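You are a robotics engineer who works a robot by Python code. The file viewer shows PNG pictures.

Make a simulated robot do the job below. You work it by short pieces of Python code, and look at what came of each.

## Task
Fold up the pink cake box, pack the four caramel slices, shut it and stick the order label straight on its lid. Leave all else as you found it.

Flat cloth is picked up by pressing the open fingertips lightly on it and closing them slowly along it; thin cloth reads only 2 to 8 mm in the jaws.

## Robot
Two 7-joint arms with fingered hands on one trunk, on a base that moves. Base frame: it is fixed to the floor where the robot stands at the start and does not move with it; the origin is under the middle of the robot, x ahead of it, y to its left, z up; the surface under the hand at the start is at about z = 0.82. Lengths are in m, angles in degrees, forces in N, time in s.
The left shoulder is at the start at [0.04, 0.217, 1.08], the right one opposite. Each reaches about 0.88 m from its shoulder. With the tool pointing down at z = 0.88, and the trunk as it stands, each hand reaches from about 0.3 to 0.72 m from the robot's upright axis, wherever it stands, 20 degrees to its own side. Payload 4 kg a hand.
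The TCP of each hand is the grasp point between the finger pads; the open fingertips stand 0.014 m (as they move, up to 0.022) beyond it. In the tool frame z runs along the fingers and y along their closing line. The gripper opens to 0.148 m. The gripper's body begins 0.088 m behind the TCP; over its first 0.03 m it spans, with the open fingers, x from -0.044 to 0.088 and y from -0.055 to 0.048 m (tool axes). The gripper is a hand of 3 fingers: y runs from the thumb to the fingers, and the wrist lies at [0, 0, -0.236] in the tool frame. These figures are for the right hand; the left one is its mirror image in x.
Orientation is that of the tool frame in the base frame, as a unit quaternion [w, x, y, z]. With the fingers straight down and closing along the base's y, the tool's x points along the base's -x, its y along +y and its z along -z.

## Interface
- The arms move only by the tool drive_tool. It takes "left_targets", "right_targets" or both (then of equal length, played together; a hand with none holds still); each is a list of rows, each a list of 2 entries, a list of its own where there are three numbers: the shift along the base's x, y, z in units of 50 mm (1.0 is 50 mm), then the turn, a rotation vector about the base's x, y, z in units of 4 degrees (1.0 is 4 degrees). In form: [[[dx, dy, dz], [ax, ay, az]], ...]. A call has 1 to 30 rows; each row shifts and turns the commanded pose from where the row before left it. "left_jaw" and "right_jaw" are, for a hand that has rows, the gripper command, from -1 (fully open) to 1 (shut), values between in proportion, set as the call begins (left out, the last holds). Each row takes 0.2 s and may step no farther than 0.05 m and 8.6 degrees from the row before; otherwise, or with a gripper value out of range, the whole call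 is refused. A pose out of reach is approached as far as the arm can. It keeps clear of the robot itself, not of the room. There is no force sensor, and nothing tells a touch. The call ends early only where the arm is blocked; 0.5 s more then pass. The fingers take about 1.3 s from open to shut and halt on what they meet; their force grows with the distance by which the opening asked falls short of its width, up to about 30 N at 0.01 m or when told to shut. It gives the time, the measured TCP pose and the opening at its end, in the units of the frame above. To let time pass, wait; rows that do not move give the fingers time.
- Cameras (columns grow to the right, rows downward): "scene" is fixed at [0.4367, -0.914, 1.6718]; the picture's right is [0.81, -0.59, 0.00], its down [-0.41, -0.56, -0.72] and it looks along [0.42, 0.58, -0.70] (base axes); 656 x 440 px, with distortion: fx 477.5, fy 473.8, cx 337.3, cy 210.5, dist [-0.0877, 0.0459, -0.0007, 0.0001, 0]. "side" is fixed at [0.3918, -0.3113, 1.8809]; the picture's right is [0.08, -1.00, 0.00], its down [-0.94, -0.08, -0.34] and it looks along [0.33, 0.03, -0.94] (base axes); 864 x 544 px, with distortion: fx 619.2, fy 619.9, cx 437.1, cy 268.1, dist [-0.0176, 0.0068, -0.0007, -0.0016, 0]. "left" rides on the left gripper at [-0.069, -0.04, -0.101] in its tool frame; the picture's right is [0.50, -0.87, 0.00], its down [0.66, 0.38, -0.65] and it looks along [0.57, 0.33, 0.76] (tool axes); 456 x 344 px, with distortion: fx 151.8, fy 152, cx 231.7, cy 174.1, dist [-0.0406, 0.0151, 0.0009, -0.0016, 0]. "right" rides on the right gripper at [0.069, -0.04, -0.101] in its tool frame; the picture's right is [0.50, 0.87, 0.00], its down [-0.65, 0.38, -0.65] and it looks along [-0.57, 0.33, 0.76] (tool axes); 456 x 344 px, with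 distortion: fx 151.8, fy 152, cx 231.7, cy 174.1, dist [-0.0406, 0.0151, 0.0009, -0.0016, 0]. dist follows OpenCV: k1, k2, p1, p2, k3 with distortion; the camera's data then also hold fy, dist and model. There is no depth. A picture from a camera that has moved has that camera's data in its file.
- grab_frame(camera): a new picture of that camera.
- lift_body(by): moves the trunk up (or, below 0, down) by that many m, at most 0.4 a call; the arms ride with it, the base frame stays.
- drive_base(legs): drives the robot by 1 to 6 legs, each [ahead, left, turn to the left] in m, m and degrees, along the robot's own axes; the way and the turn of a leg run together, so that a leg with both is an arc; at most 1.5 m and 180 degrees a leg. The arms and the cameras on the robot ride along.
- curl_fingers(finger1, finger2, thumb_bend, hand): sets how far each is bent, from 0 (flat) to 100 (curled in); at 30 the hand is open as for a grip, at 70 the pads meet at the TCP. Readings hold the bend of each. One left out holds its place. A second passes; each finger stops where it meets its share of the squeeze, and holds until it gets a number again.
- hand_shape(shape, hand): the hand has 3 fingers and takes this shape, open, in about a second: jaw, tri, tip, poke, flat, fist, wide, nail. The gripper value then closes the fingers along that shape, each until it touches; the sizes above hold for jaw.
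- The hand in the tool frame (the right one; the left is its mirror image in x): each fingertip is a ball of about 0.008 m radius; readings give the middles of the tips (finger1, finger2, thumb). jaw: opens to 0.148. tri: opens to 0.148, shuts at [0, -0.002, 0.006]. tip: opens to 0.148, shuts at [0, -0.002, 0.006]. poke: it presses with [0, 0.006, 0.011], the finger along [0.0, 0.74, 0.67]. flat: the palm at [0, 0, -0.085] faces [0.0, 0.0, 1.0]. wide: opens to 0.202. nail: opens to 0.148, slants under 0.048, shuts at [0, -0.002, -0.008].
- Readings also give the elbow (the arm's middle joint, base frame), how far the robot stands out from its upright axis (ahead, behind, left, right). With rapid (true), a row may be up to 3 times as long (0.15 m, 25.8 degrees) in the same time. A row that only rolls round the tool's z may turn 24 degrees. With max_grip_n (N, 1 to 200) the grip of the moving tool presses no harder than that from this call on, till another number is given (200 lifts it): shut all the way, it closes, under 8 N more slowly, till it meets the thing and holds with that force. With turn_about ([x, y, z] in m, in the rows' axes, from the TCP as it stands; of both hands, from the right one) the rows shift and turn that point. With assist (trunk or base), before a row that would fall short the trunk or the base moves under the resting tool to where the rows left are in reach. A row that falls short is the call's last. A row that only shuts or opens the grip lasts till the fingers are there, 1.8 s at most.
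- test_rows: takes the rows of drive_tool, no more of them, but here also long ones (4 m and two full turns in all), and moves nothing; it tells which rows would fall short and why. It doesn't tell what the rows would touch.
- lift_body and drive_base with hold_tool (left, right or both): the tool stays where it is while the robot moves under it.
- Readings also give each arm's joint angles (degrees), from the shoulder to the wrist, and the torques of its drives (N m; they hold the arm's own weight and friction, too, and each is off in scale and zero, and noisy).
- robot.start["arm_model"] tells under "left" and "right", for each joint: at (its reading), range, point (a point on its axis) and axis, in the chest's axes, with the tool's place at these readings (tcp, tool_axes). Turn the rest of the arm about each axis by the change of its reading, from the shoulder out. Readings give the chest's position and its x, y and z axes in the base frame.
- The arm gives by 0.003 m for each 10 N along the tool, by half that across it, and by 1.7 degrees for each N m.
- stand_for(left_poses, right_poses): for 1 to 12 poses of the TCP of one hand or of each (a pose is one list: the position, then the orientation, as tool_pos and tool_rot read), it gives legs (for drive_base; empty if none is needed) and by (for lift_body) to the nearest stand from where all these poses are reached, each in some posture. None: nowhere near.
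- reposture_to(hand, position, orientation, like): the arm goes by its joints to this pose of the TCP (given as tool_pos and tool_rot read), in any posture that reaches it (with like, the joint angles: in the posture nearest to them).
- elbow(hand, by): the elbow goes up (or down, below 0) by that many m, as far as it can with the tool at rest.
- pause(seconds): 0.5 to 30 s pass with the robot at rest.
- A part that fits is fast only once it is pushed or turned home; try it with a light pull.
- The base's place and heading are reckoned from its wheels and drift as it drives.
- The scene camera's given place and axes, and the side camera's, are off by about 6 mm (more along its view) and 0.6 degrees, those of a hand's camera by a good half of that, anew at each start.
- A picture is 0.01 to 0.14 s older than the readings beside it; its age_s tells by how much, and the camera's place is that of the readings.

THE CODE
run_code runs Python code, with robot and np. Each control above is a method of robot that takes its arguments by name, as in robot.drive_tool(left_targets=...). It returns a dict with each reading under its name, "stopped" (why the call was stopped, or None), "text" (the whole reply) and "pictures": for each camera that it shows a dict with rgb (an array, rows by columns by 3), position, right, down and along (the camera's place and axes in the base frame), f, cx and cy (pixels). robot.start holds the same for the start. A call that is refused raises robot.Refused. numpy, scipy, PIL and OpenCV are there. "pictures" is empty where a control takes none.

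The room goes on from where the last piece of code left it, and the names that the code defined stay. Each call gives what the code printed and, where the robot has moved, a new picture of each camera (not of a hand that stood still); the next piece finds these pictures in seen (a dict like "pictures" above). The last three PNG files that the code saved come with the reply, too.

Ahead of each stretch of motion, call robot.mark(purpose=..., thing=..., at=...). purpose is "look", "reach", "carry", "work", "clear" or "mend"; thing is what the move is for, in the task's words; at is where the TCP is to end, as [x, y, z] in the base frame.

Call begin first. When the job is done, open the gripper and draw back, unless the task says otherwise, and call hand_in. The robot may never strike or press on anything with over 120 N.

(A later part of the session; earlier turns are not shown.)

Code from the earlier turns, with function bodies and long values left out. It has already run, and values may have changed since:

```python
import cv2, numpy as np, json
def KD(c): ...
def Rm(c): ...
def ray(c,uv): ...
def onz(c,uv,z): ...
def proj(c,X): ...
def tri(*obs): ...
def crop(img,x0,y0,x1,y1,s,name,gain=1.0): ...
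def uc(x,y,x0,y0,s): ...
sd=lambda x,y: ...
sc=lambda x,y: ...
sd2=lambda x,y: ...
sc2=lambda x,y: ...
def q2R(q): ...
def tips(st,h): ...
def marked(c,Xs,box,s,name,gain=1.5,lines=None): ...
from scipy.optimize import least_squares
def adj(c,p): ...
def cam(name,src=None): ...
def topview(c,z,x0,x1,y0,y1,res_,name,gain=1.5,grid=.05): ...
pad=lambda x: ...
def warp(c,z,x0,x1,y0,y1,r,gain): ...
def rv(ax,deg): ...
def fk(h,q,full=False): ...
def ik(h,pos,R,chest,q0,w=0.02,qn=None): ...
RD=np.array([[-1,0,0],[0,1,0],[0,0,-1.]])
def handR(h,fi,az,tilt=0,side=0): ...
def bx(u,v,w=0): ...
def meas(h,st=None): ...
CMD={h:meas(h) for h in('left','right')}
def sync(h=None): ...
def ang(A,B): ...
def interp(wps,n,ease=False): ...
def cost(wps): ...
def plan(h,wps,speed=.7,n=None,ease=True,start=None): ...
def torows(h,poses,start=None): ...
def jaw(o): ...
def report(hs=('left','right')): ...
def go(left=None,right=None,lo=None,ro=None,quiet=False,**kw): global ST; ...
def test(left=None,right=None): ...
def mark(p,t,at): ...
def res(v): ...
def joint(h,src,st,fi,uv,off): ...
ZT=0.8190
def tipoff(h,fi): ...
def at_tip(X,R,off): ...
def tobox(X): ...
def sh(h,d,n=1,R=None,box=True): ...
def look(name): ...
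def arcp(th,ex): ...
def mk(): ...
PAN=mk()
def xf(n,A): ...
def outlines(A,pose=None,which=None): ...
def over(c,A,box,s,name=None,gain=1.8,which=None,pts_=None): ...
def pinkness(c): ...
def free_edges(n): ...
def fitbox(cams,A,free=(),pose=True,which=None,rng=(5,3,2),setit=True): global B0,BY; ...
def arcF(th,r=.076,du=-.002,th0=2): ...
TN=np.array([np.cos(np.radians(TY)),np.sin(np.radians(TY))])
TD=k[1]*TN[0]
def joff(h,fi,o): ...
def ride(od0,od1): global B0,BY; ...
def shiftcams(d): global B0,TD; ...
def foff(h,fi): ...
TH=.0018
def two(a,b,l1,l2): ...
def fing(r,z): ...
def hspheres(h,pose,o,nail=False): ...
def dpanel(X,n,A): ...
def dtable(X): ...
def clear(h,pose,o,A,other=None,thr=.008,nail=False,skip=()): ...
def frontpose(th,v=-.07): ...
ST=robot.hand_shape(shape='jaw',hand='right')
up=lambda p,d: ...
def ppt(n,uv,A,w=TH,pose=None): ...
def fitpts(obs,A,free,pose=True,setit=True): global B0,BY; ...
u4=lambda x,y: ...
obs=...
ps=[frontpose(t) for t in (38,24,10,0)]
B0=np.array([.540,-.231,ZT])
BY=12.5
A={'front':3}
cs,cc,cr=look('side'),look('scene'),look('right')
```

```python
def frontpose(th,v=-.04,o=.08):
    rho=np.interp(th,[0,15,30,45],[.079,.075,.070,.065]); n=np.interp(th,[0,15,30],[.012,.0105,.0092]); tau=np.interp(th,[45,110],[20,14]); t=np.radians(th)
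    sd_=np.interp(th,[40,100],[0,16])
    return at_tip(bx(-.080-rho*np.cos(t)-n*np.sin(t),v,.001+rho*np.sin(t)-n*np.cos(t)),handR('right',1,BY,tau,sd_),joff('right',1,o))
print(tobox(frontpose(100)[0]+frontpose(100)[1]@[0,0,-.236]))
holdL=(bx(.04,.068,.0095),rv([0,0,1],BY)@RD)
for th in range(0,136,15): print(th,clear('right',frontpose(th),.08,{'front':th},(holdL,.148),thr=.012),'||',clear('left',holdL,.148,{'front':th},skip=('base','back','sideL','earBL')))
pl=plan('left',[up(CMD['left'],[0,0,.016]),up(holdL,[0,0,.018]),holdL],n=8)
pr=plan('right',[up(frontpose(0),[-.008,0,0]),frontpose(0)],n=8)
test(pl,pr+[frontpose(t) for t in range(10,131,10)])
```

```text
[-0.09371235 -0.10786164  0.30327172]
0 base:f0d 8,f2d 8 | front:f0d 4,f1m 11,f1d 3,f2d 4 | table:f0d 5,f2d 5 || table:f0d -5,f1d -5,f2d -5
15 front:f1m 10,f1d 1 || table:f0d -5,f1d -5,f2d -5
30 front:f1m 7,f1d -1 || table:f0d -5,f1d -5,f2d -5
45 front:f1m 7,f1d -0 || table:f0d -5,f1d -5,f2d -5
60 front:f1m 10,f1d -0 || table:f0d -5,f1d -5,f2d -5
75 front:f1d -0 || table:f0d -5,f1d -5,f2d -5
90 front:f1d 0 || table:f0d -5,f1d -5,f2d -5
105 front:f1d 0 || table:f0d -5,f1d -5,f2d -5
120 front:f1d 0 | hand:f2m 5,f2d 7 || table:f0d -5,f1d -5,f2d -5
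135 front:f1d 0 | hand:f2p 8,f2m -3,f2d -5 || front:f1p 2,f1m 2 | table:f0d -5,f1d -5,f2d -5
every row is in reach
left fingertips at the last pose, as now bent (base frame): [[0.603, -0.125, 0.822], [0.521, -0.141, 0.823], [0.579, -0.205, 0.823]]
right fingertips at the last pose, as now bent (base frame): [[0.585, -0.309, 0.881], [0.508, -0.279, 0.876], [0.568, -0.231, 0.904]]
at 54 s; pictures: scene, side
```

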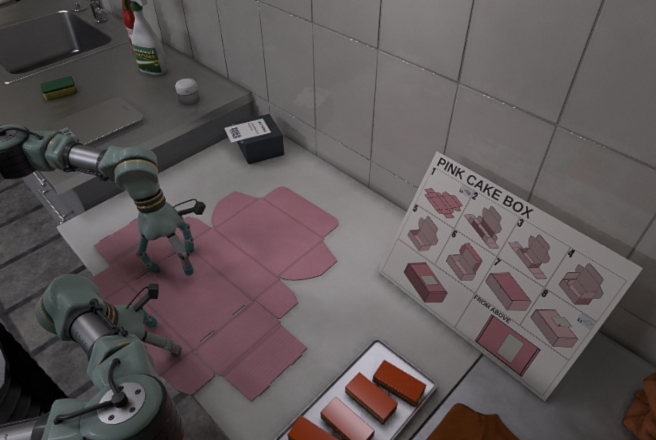

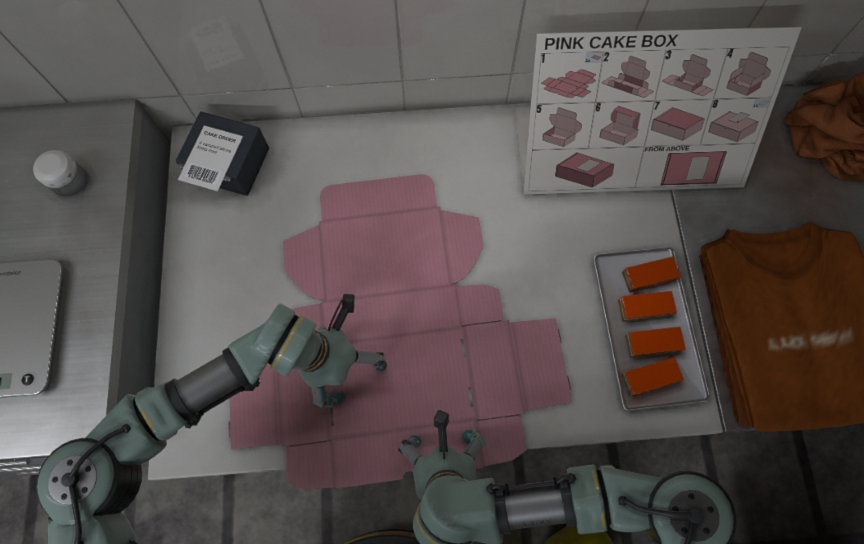

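```python
holdL=(bx(.04,.068,.0090),rv([0,0,1],BY)@RD)
mark('mend','base of the cake box',holdL[0])
go(sh('left',[0,0,.016],1),quiet=True)
pl=plan('left',[up(holdL,[0,0,.02]),up(holdL,[0,0,.009]),holdL],n=7)
pr=plan('right',[up(frontpose(0),[-.008,0,0]),frontpose(0)],n=7)
go(pl,pr,lo=.148)
fitbox([look('side'),look('scene')],A,())
```

```text
left pos [ 0.5677 -0.1575  0.8343] err [ 0.3 -1.3  6.3] ang 0.2 open 0.1473 bend [29.0, 29.0, 30.0] q [95.2, 7.8, -102.1, 64.9, -110.7, 98.3, -56.2] 
   tips [[-0.0715, 0.0425, 0.0063], [0.0721, 0.0406, 0.0063], [0.0004, -0.0824, 0.0054]] tq [13.24, 0.77, 3.06, 1.31, 0.45, -0.18, -0.13]
right pos [ 0.4367 -0.295   0.8309] err [-1.6  0.1  0.8] ang 0.3 open 0.0786 bend [49.0, 49.0, 48.0] q [96.1, 32.1, -103.1, 129.1, -141.3, 95.0, 4.4] 
   tips [[0.0398, 0.0233, 0.0053], [-0.0415, 0.0239, 0.0063], [0.0, -0.0483, 0.0062]] tq [12.38, -1.16, 3.87, 0.53, -0.01, -0.21, 0.01]
fit 729 rms 0.61 [ 0.5429 -0.2315 12.4384] ()
at 57 s; pictures: scene, right, left, side
```

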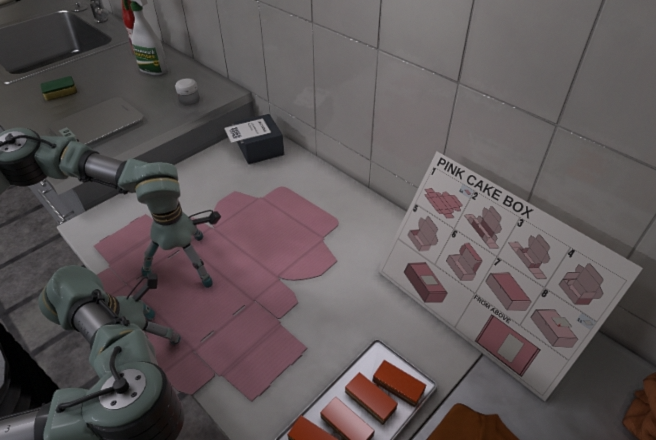

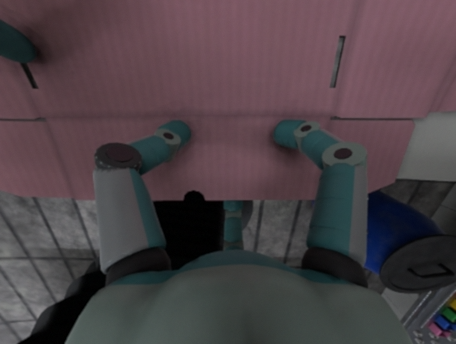

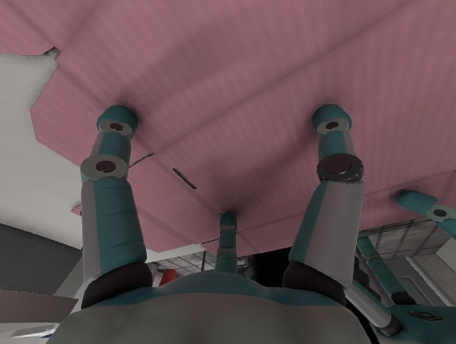

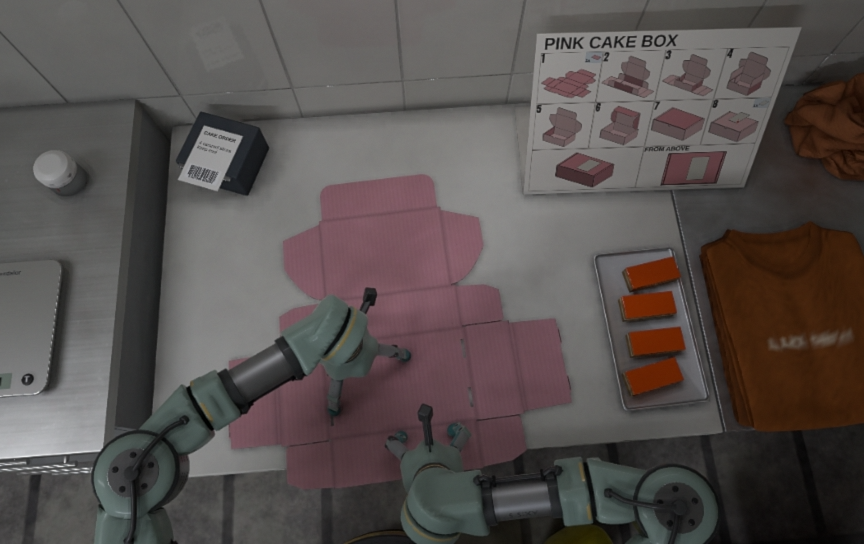

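```python
mark('work','front wall of the cake box',frontpose(50)[0])
pl=sh('left',[0,0,-.006],2)
ps=[frontpose(t) for t in (0,2,6,13,21,31,41,50)]
go(pl,ps)
A={'front':45}
cs,cc,cr=look('side'),look('scene'),look('right')
fitbox([cs,cc,cr],A,('front','roll','pitch','lift'),rng=(9,6,3,2))
over(cs,A,(220,270,590,500),4,'a.png')
```

```text
left pos [ 0.5683 -0.1575  0.8336] err [ 0.9 -1.3 11.6] ang 0.6 open 0.1462 bend [29.0, 29.0, 31.0] q [95.0, 7.6, -102.1, 64.2, -110.7, 98.3, -56.5] 
   tips [[-0.0715, 0.0425, 0.0063], [0.0714, 0.0424, 0.0052], [-0.0004, -0.0826, 0.005]] tq [7.46, 0.52, -0.49, 1.94, 0.23, -0.33, -0.16]
right pos [ 0.4661 -0.2924  0.8852] err [-2.1 -2.4 -0.4] ang 0.2 open 0.081 bend [48.0, 47.0, 48.0] q [100.7, 33.7, -97.6, 122.2, -130.4, 93.8, -4.8] 
   tips [[0.0419, 0.0233, 0.0063], [-0.0425, 0.0252, 0.0057], [0.0, -0.0483, 0.0062]] tq [13.79, -0.06, 5.06, -1.11, -1.04, -0.68, 0.09]
fit 825 rms 0.61 [ 0.5435 -0.2322 12.6937 44.6676  0.2431 -0.1586  1.4944] ('front', 'roll', 'pitch', 'lift')
at 60 s; pictures: scene, right, side, a.png
```

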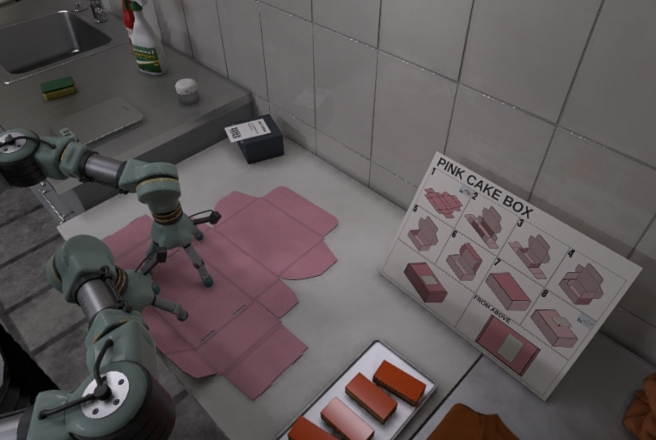

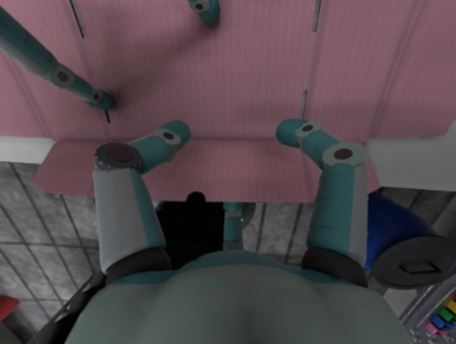

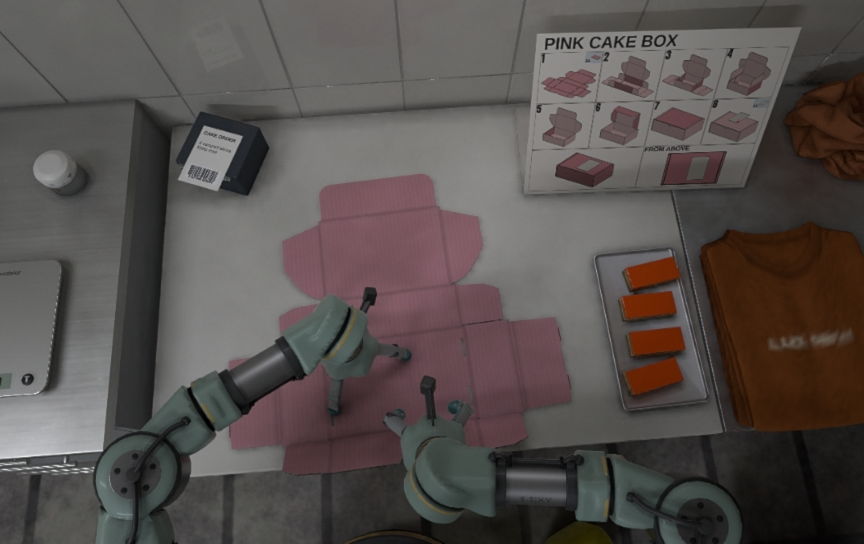

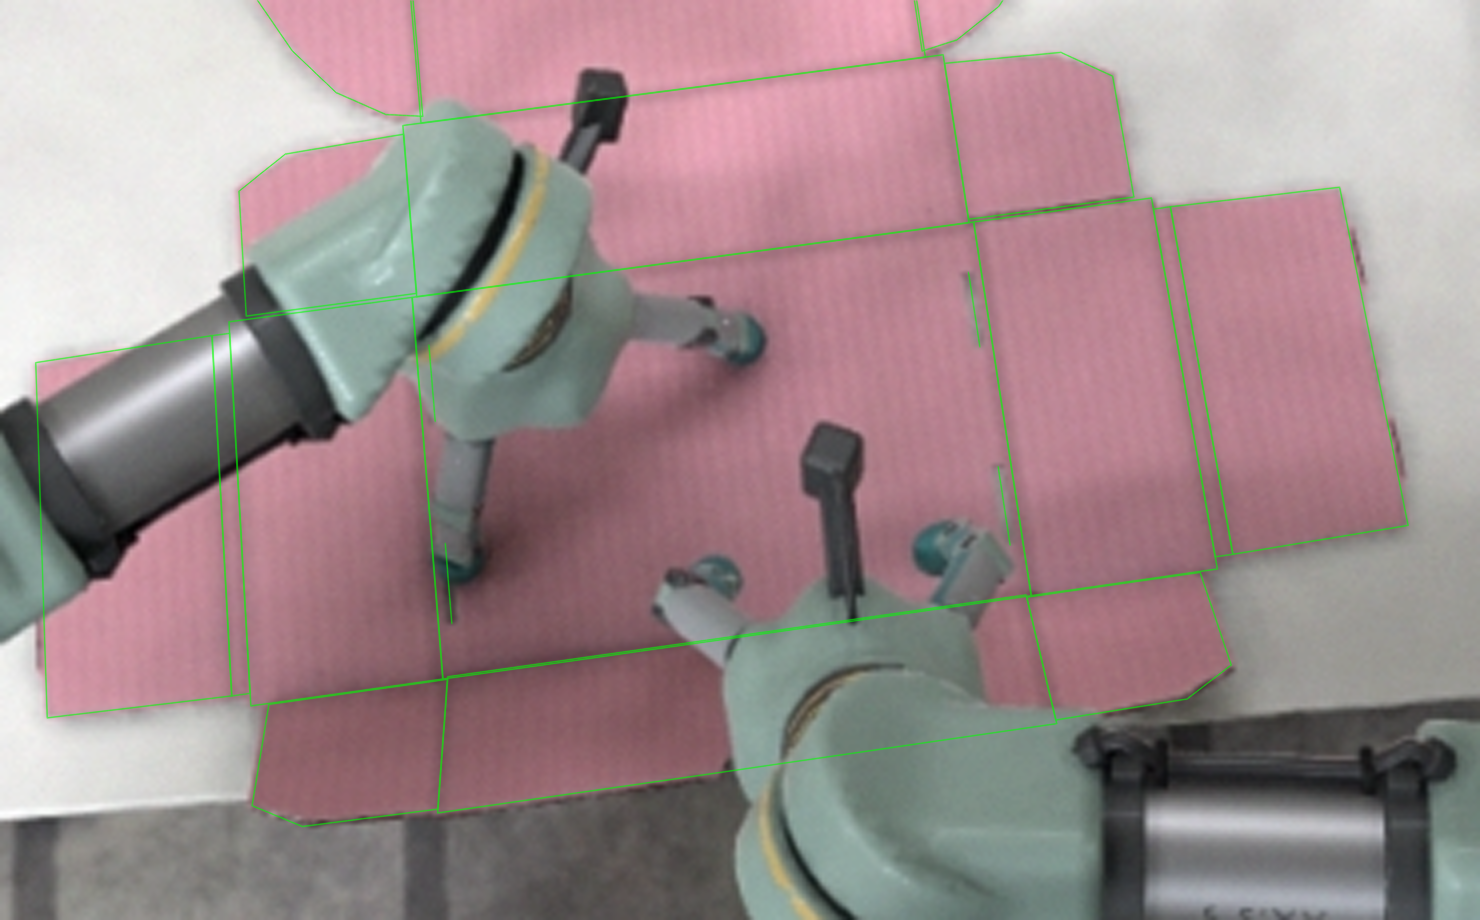

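```python
for k in('roll','pitch','lift'):A.pop(k)
ps=[frontpose(t) for t in (58,68,79,90,100,110,118)]
mark('work','front wall of the cake box',ps[-1][0])
go(None,ps)
A['front']=112
cs,cc,cr,cl=look('side'),look('scene'),look('right'),look('left')
fitbox([cs,cc],A,(),which=[n for n in PAN if n not in('front','earFL','earFR')])
over(cs,A,(220,270,590,500),4,'a.png');over(cl,A,(0,0,456,290),3.3,'b.png')
```

```text
right pos [ 0.539  -0.2802  0.9003] err [-2.2 -1.5  1.8] ang 0.3 open 0.0796 bend [48.0, 49.0, 48.0] q [95.1, 35.5, -89.9, 100.5, -113.3, 84.4, -24.6] 
   tips [[0.0419, 0.0233, 0.0063], [-0.0408, 0.0244, 0.0066], [0.0, -0.0483, 0.0062]] tq [14.54, -0.42, 4.72, -0.46, -0.59, -0.72, 0.08]
fit 647 rms 0.54 [ 0.544  -0.2317 12.7596] ()
at 62 s; pictures: scene, right, side, a.png, b.png
```

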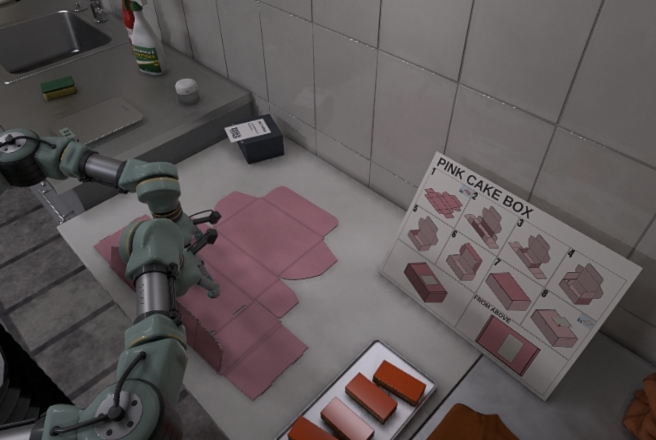

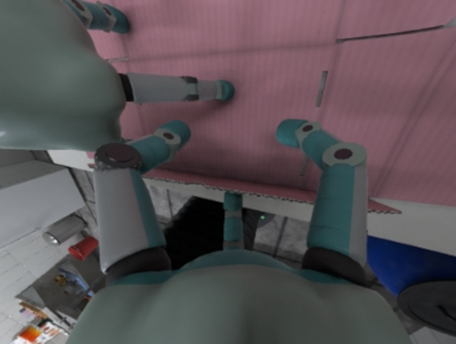

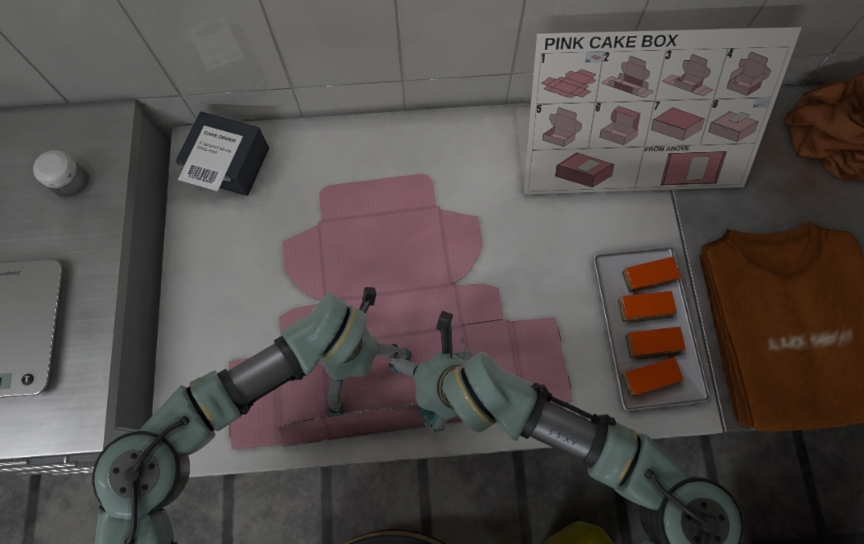

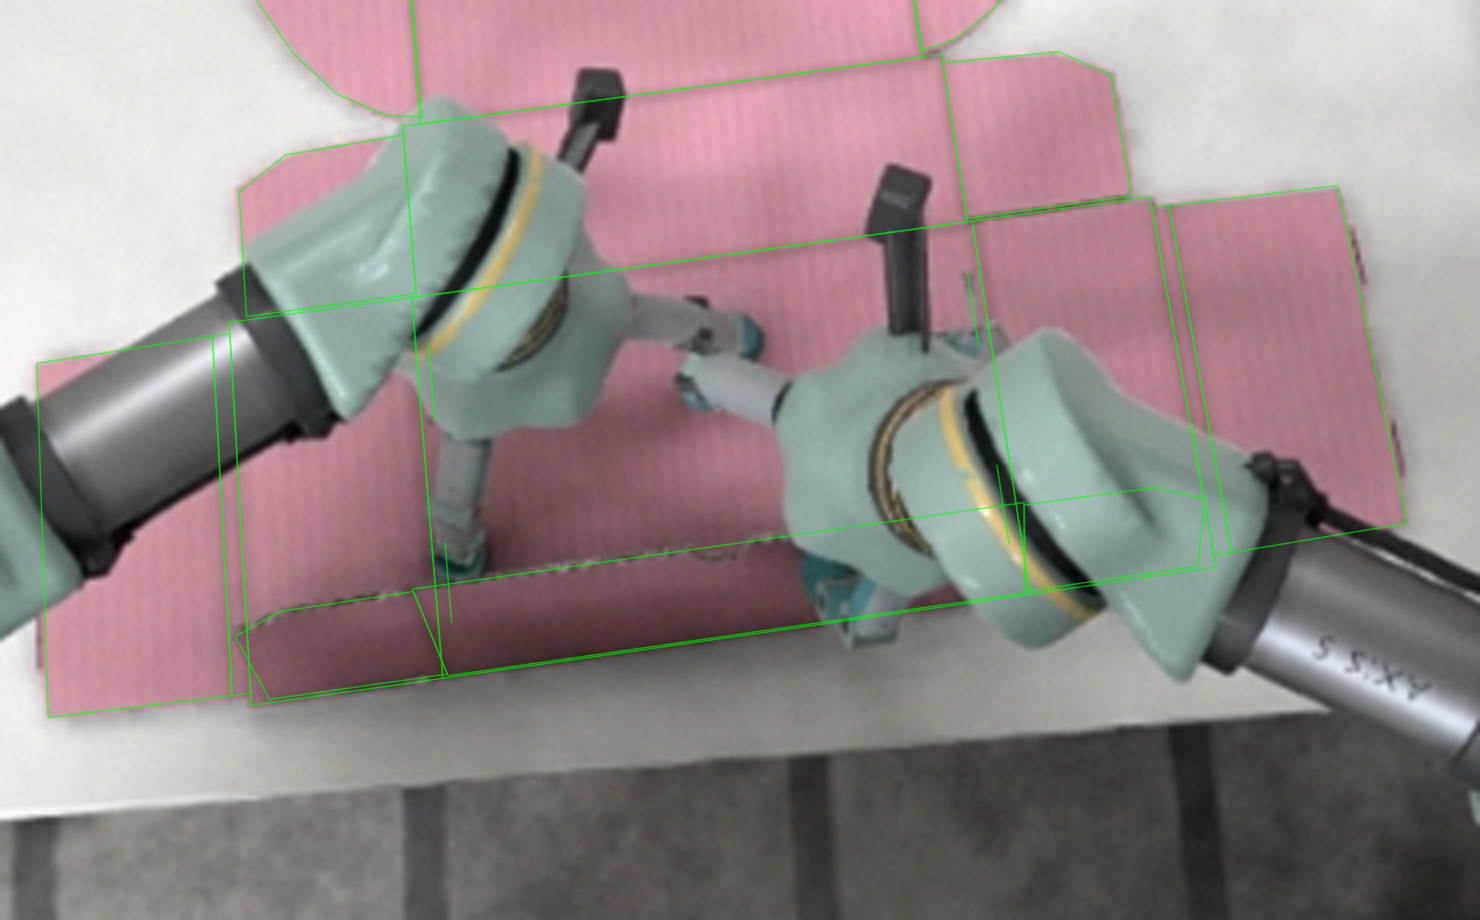

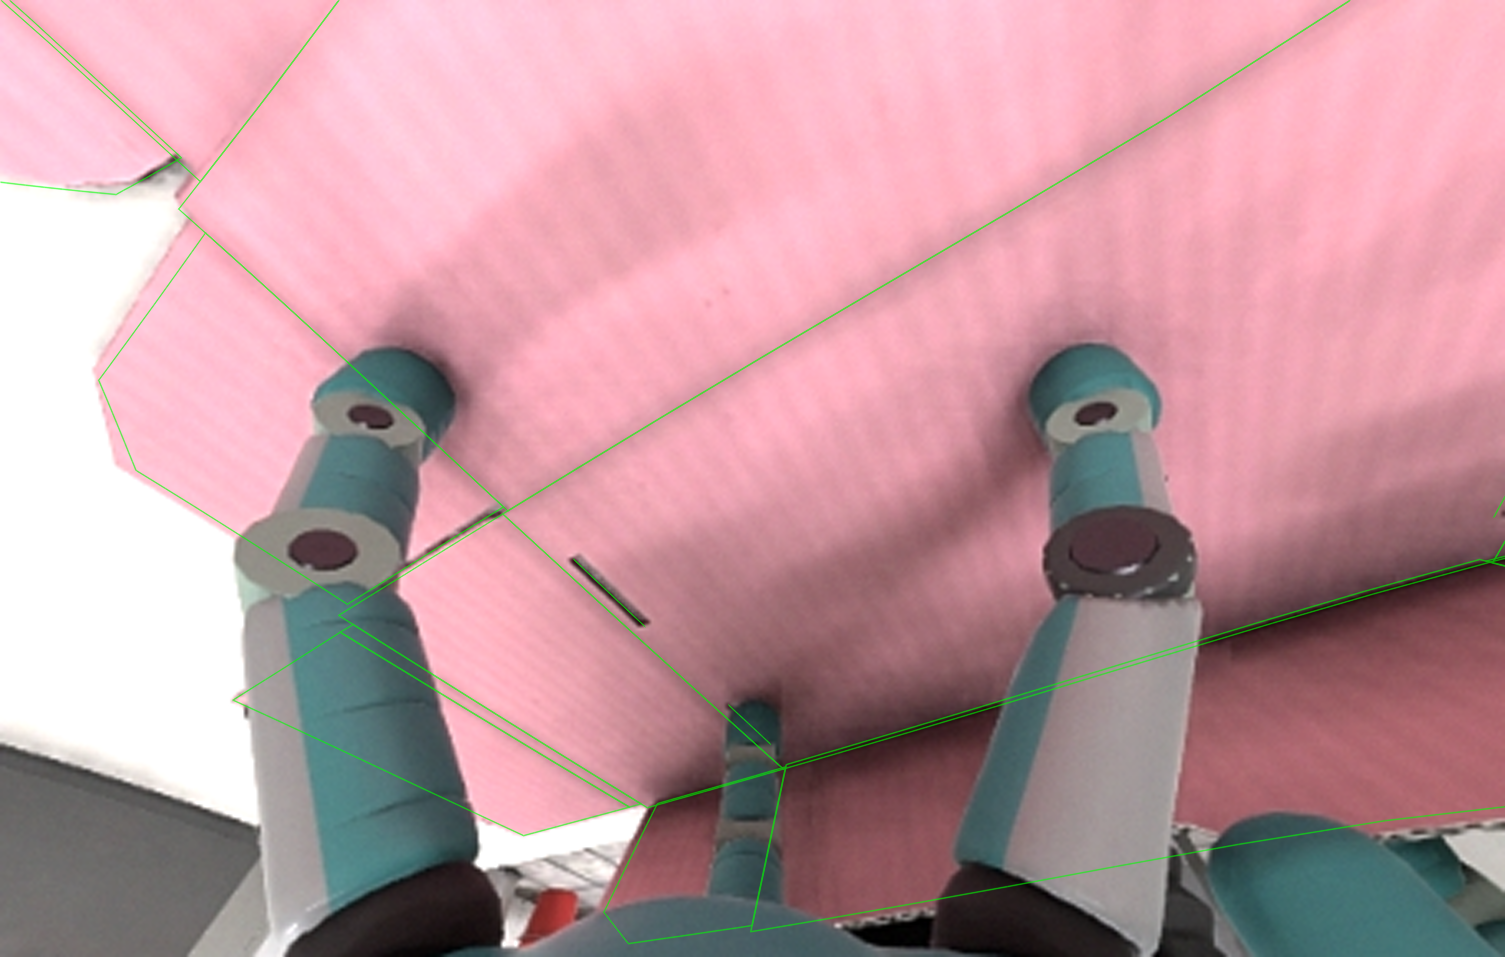

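```python
ps=[frontpose(t) for t in (108,95,82,70)]
mark('clear','front wall of the cake box',ps[-1][0])
go(None,ps)
A['front']=90
cs,cc,cr,cl=look('side'),look('scene'),look('right'),look('left')
over(cs,A,(220,330,590,500),4,'a.png');over(cc,A,(70,200,330,410),5,'b.png')
```

```text
right pos [ 0.4878 -0.2868  0.8978] err [-0.3  1.5 -0.2] ang 0.4 open 0.0805 bend [48.0, 48.0, 48.0] q [100.5, 35.6, -95.4, 115.7, -122.5, 88.3, -10.9] 
   tips [[0.0419, 0.0233, 0.0063], [-0.0417, 0.0249, 0.0054], [0.0, -0.0483, 0.0062]] tq [12.93, -1.29, 4.49, -0.01, -0.2, -0.38, 0.1]
at 64 s; pictures: scene, right, side, a.png, b.png
```

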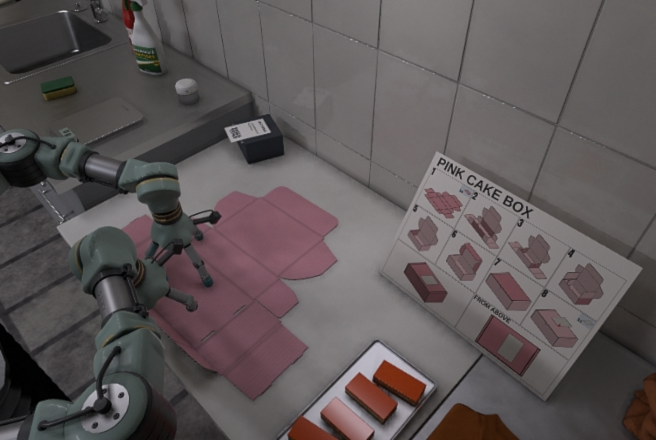

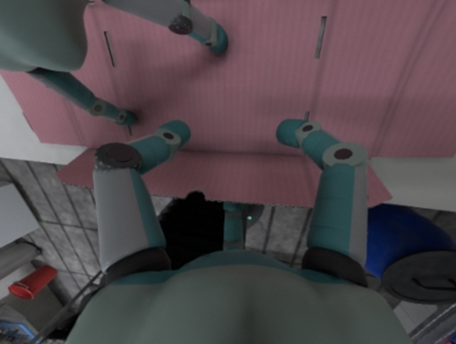

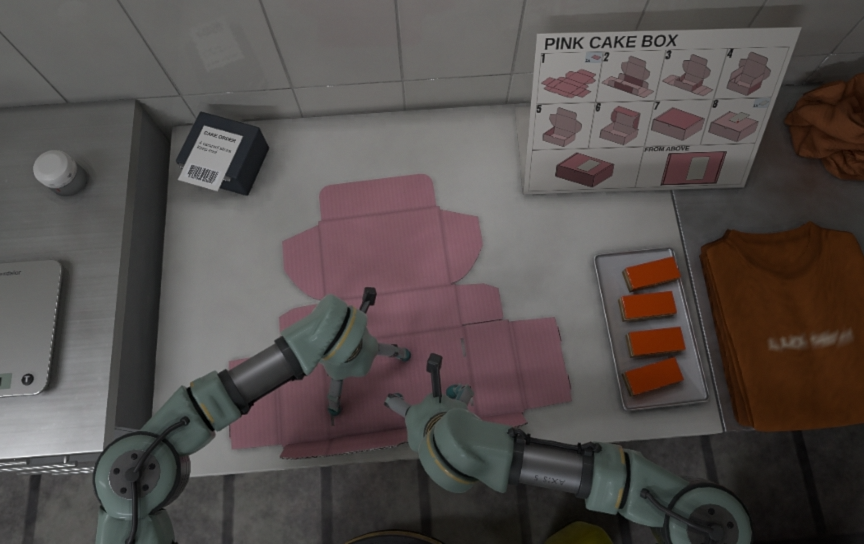

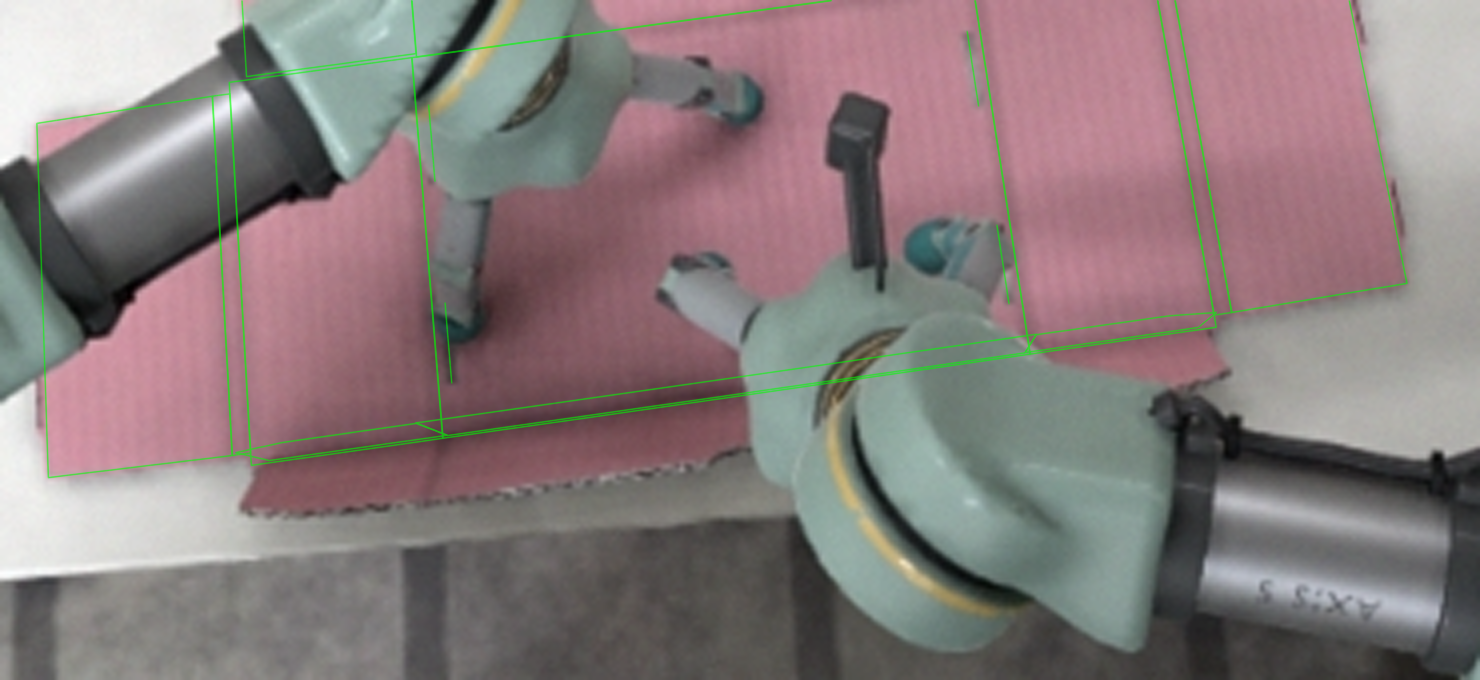

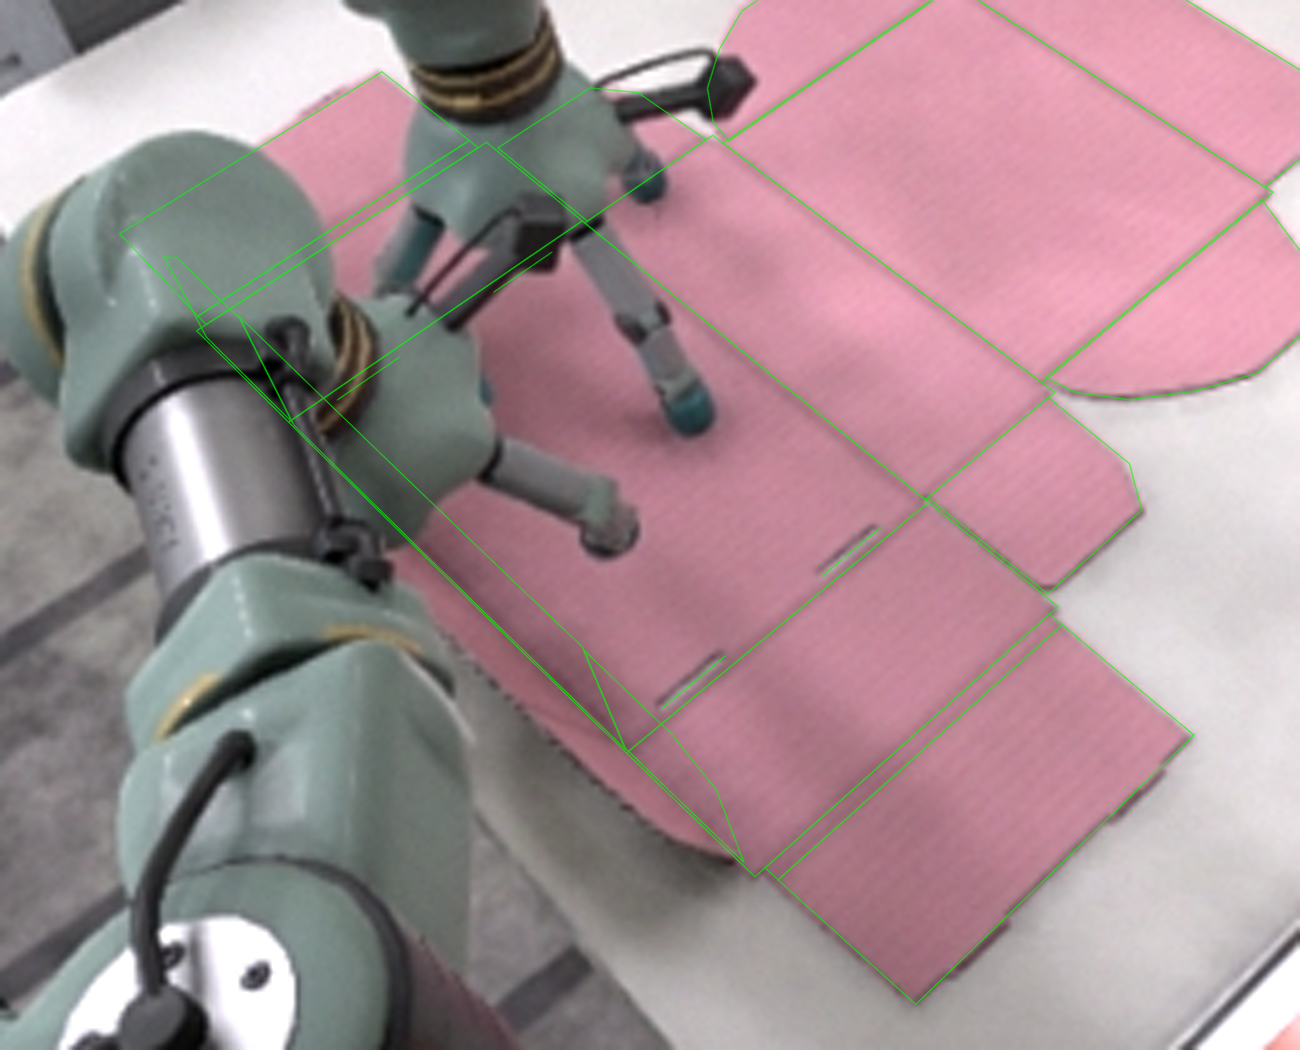

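```python
ps=[frontpose(t) for t in (60,50,42)]
go(None,ps)
A['front']=52
cs,cc,cr,cl=look('side'),look('scene'),look('right'),look('left')
fitbox([cs,cc,cr],A,('front',),rng=(12,8,4,2))
over(cs,A,(220,330,590,500),4,'a.png')
```

```text
right pos [ 0.4625 -0.2918  0.8792] err [-0.5 -0.5 -0.2] ang 0.5 open 0.0802 bend [48.0, 48.0, 48.0] q [102.3, 32.5, -100.4, 123.4, -131.5, 93.4, -2.8] 
   tips [[0.0419, 0.0233, 0.0063], [-0.0417, 0.0237, 0.0066], [0.0, -0.0483, 0.0062]] tq [12.96, -1.34, 3.89, -0.38, -0.03, -0.11, 0.02]
fit 856 rms 0.68 [ 0.5439 -0.2313 12.6405 55.0737] ('front',)
at 65 s; pictures: scene, right, side, a.png
```

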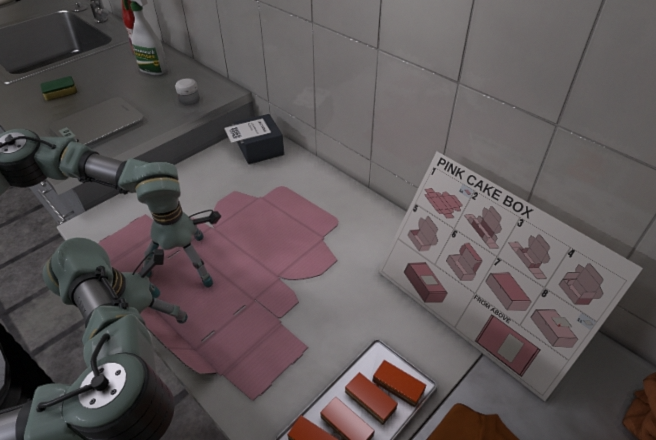

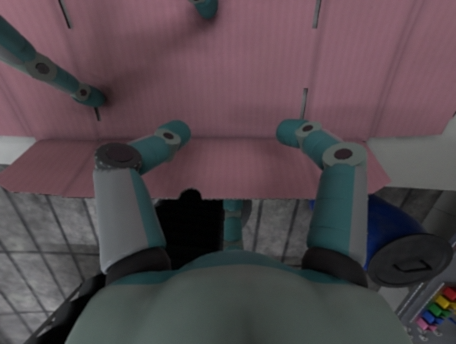

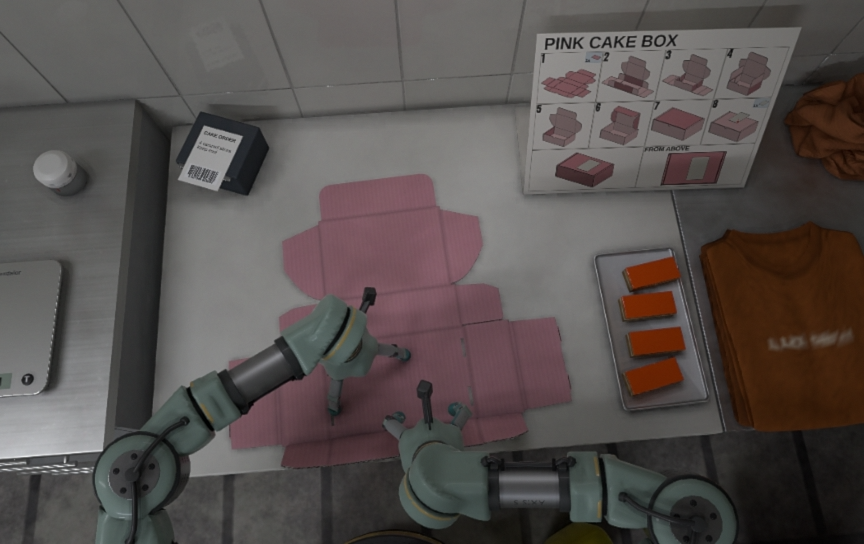

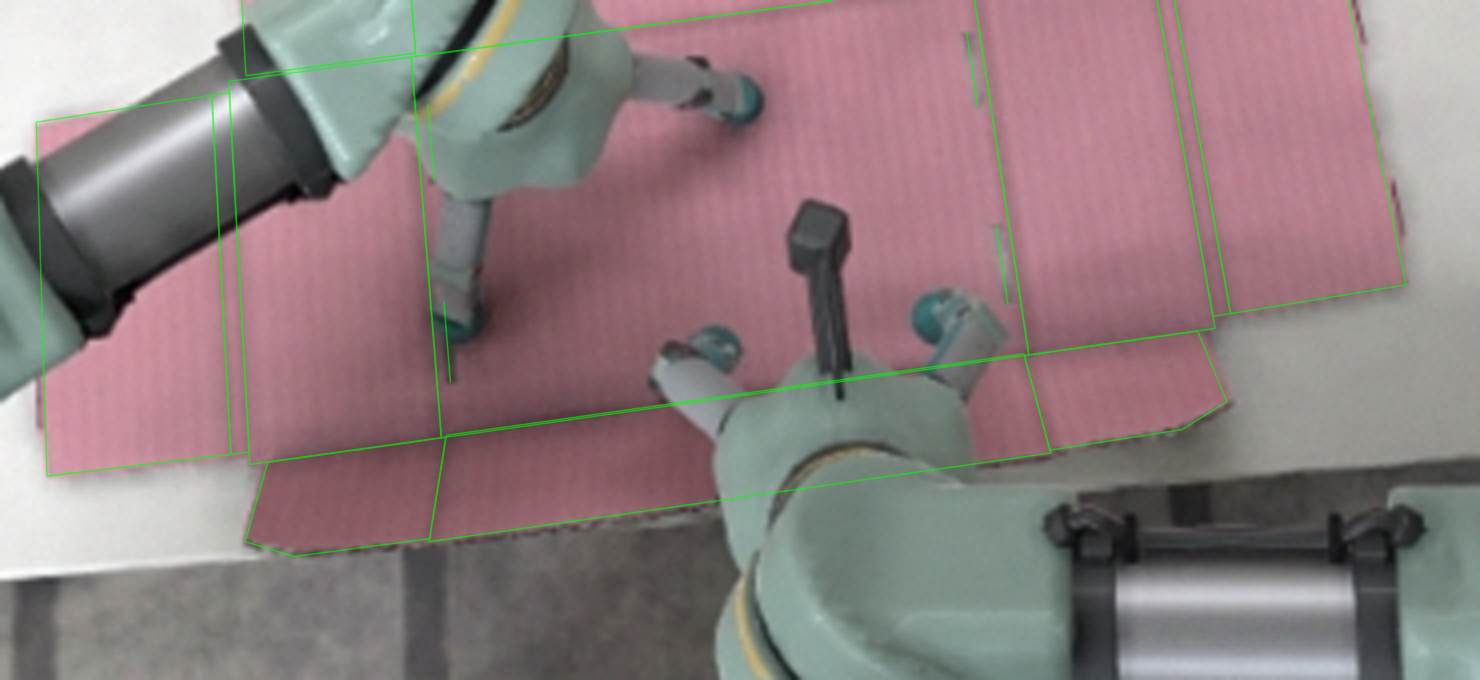

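```python
def Jt(h,q,off):
    p,R,ps,axs=fk(h,q,True); x=p+R@off; return np.cross(axs,x-ps),R,ps,axs,p
free=[([107.3,31.4,-92.0,130.0,-117.3,104.9,2.8],[.05,-.05]),([95.0,30.5,-100.2,125.8,-127.3,97.7,3.5],[.05,-.11]),([101.4,31.9,-100.4,133.4,-136.7,99.4,8.7],[-.1,-.09]),([96.5,34.6,-104.0,131.7,-142.6,96.5,7.0],[-.04,-.17]),([102.3,32.5,-100.4,123.4,-131.5,93.4,-2.8],[-.03,-.11]),([113.8,43.7,-77.4,110.4,-117.7,141.8,108.3],[.14,0]),([90.0,28.8,-94.8,51.2,-118.8,63.1,-50.8],[-.07,-.4])]
def grav(q): J=Jt('right',q,np.array([0,0,-.14]))[0]; return (J@[0,0,1])[4:6]
G=np.array([grav(q) for q,_ in free]);Y=np.array([t for _,t in free])
co=[np.polyfit(G[:,i],Y[:,i],1) for i in(0,1)]; print(co)
for th,q,t in [(45,[100.7,33.7,-97.6,122.2,-130.4,93.8,-4.8],[-1.04,-.68]),(112,[95.1,35.5,-89.9,100.5,-113.3,84.4,-24.6],[-.59,-.72]),(68,[100.5,35.6,-95.4,115.7,-122.5,88.3,-10.9],[-.2,-.38]),(20,[102.0,34.6,-99.4,123.0,-129.4,96.8,-4.4],[-1.0,-.98])]:
    g=grav(q); dt=np.array(t)-[np.polyval(co[i],g[i]) for i in(0,1)]; J=Jt('right',q,joff('right',1,.08))[0][4:6]
    Rz=rv([0,0,1],BY-4.9); n=Rz@[np.sin(np.radians(th)),0,np.cos(np.radians(th))]; e=Rz@[np.cos(np.radians(th)),0,-np.sin(np.radians(th))]
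    print(th,dt.round(2),(J@n).round(3),(J@e).round(3),'F',[round(float(dt@(J@(n+m*e))/((J@(n+m*e))**2).sum()),2) for m in(-.4,0,.4)])
```

```text
[array([5.81035679, 0.12199907]), array([ 7.87109868, -0.02257935])]
45 [-0.98 -0.51] [-0.191 -0.103] [-0.144 -0.068] F [7.21, 5.1, 3.94]
112 [-0.68 -0.46] [-0.196 -0.147] [0.052 0.099] F [2.85, 3.34, 3.98]
68 [-0.18 -0.16] [-0.217 -0.141] [-0.071 -0.02 ] F [1.05, 0.93, 0.84]
20 [-0.96 -0.85] [-0.105 -0.055] [-0.216 -0.116] F [59.16, 10.48, 5.75]
at 65 s; pictures: none, as the robot has not moved
```

```python
def frontpose2(th): return frontpose(th,v=np.interp(th,[42,58],[-.04,-.07]))
holdL=(bx(.068,.045,.004),rv([0,0,1],BY-30)@RD)
print(tobox(holdL[0]+np.array([joff('left',i,.148) for i in range(3)])@holdL[1].T).round(3))
for th in (60,90,120,135,150,160,170): print(th,clear('right',frontpose2(th),.08,{'front':th},(holdL,.148),thr=.012),'||',clear('left',holdL,.148,{'front':th},skip=('base','back','sideL','earBL')))
pl=plan('left',[up(CMD['left'],[0,0,.022]),up(holdL,[0,0,.024]),up(holdL,[0,0,.012]),holdL],n=8)
test(pl,[CMD['right']]*8+[frontpose2(t) for t in range(50,171,10)])
```

```text
[[ 0.15   0.045 -0.002]
 [ 0.027  0.116 -0.002]
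 [ 0.027 -0.026 -0.002]]
60 front:f1m 10,f1d -0 || lid:f0d -2 | table:f0d -10,f1d -10,f2d -10
90 front:f1d -0 || lid:f0d -2 | table:f0d -10,f1d -10,f2d -10
120 front:f1d 0 || lid:f0d -2 | table:f0d -10,f1d -10,f2d -10
135 front:f1d 0 | hand:f2d 10 || lid:f0d -2 | table:f0d -10,f1d -10,f2d -10
150 front:f1d 0 | hand:f2m 6,f2d 4 || lid:f0d -2 | table:f0d -10,f1d -10,f2d -10
160 front:f1d 0 | hand:f2m 3,f2d 2 || lid:f0d -2 | table:f0d -10,f1d -10,f2d -10
170 base:f1d 11 | front:f1d 0 | hand:f2m 2,f2d 2 || lid:f0d -2 | table:f0d -10,f1d -10,f2d -10
every row is in reach
left fingertips at the last pose, as now bent (base frame): [[0.682, -0.155, 0.817], [0.546, -0.113, 0.817], [0.577, -0.252, 0.817]]
right fingertips at the last pose, as now bent (base frame): [[0.62, -0.332, 0.846], [0.542, -0.304, 0.84], [0.603, -0.254, 0.869]]
at 65 s; pictures: scene, side
```

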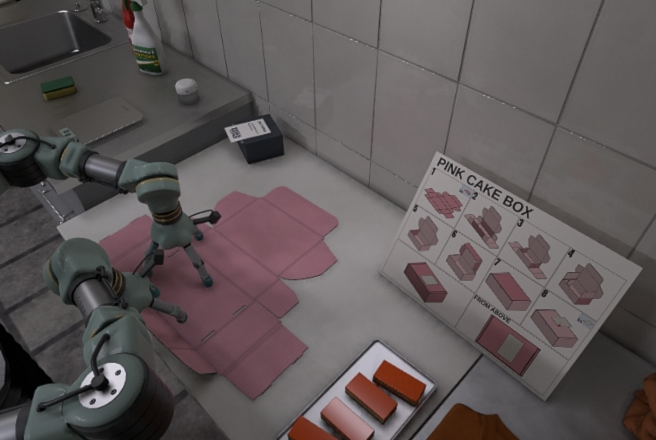

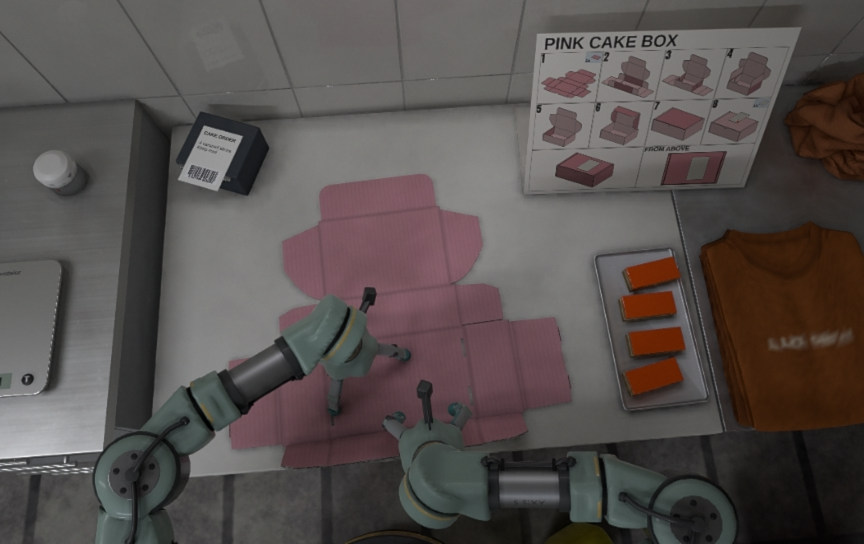

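```python
mark('reach','base of the cake box',holdL[0])
go(pl,quiet=True)
ps=[frontpose2(t) for t in (50,60,74,90,106,120,133,144,152)]
mark('work','front wall of the cake box',ps[-1][0])
go(None,ps)
A['front']=147
cs,cc,cr,cl=look('side'),look('scene'),look('right'),look('left')
fitbox([cs,cc],A,(),which=[n for n in PAN if n not in('front','earFL','earFR')])
over(cs,A,(220,300,590,470),4,'a.png');over(cc,A,(70,200,330,410),5,'b.png')
```

```text
right pos [ 0.5746 -0.3016  0.8824] err [-3.4 -1.3  7. ] ang 1.9 open 0.0831 bend [48.0, 45.0, 48.0] q [94.9, 34.3, -92.9, 89.4, -107.8, 82.7, -35.1] 
   tips [[0.0419, 0.0233, 0.0063], [-0.0479, 0.0267, 0.0044], [0.0, -0.0483, 0.0062]] tq [11.47, -1.96, 2.08, -1.67, -1.5, -1.74, -0.09]
fit 703 rms 0.65 [ 0.5439 -0.2314 12.7709] ()
at 70 s; pictures: scene, right, left, side, a.png, b.png
```

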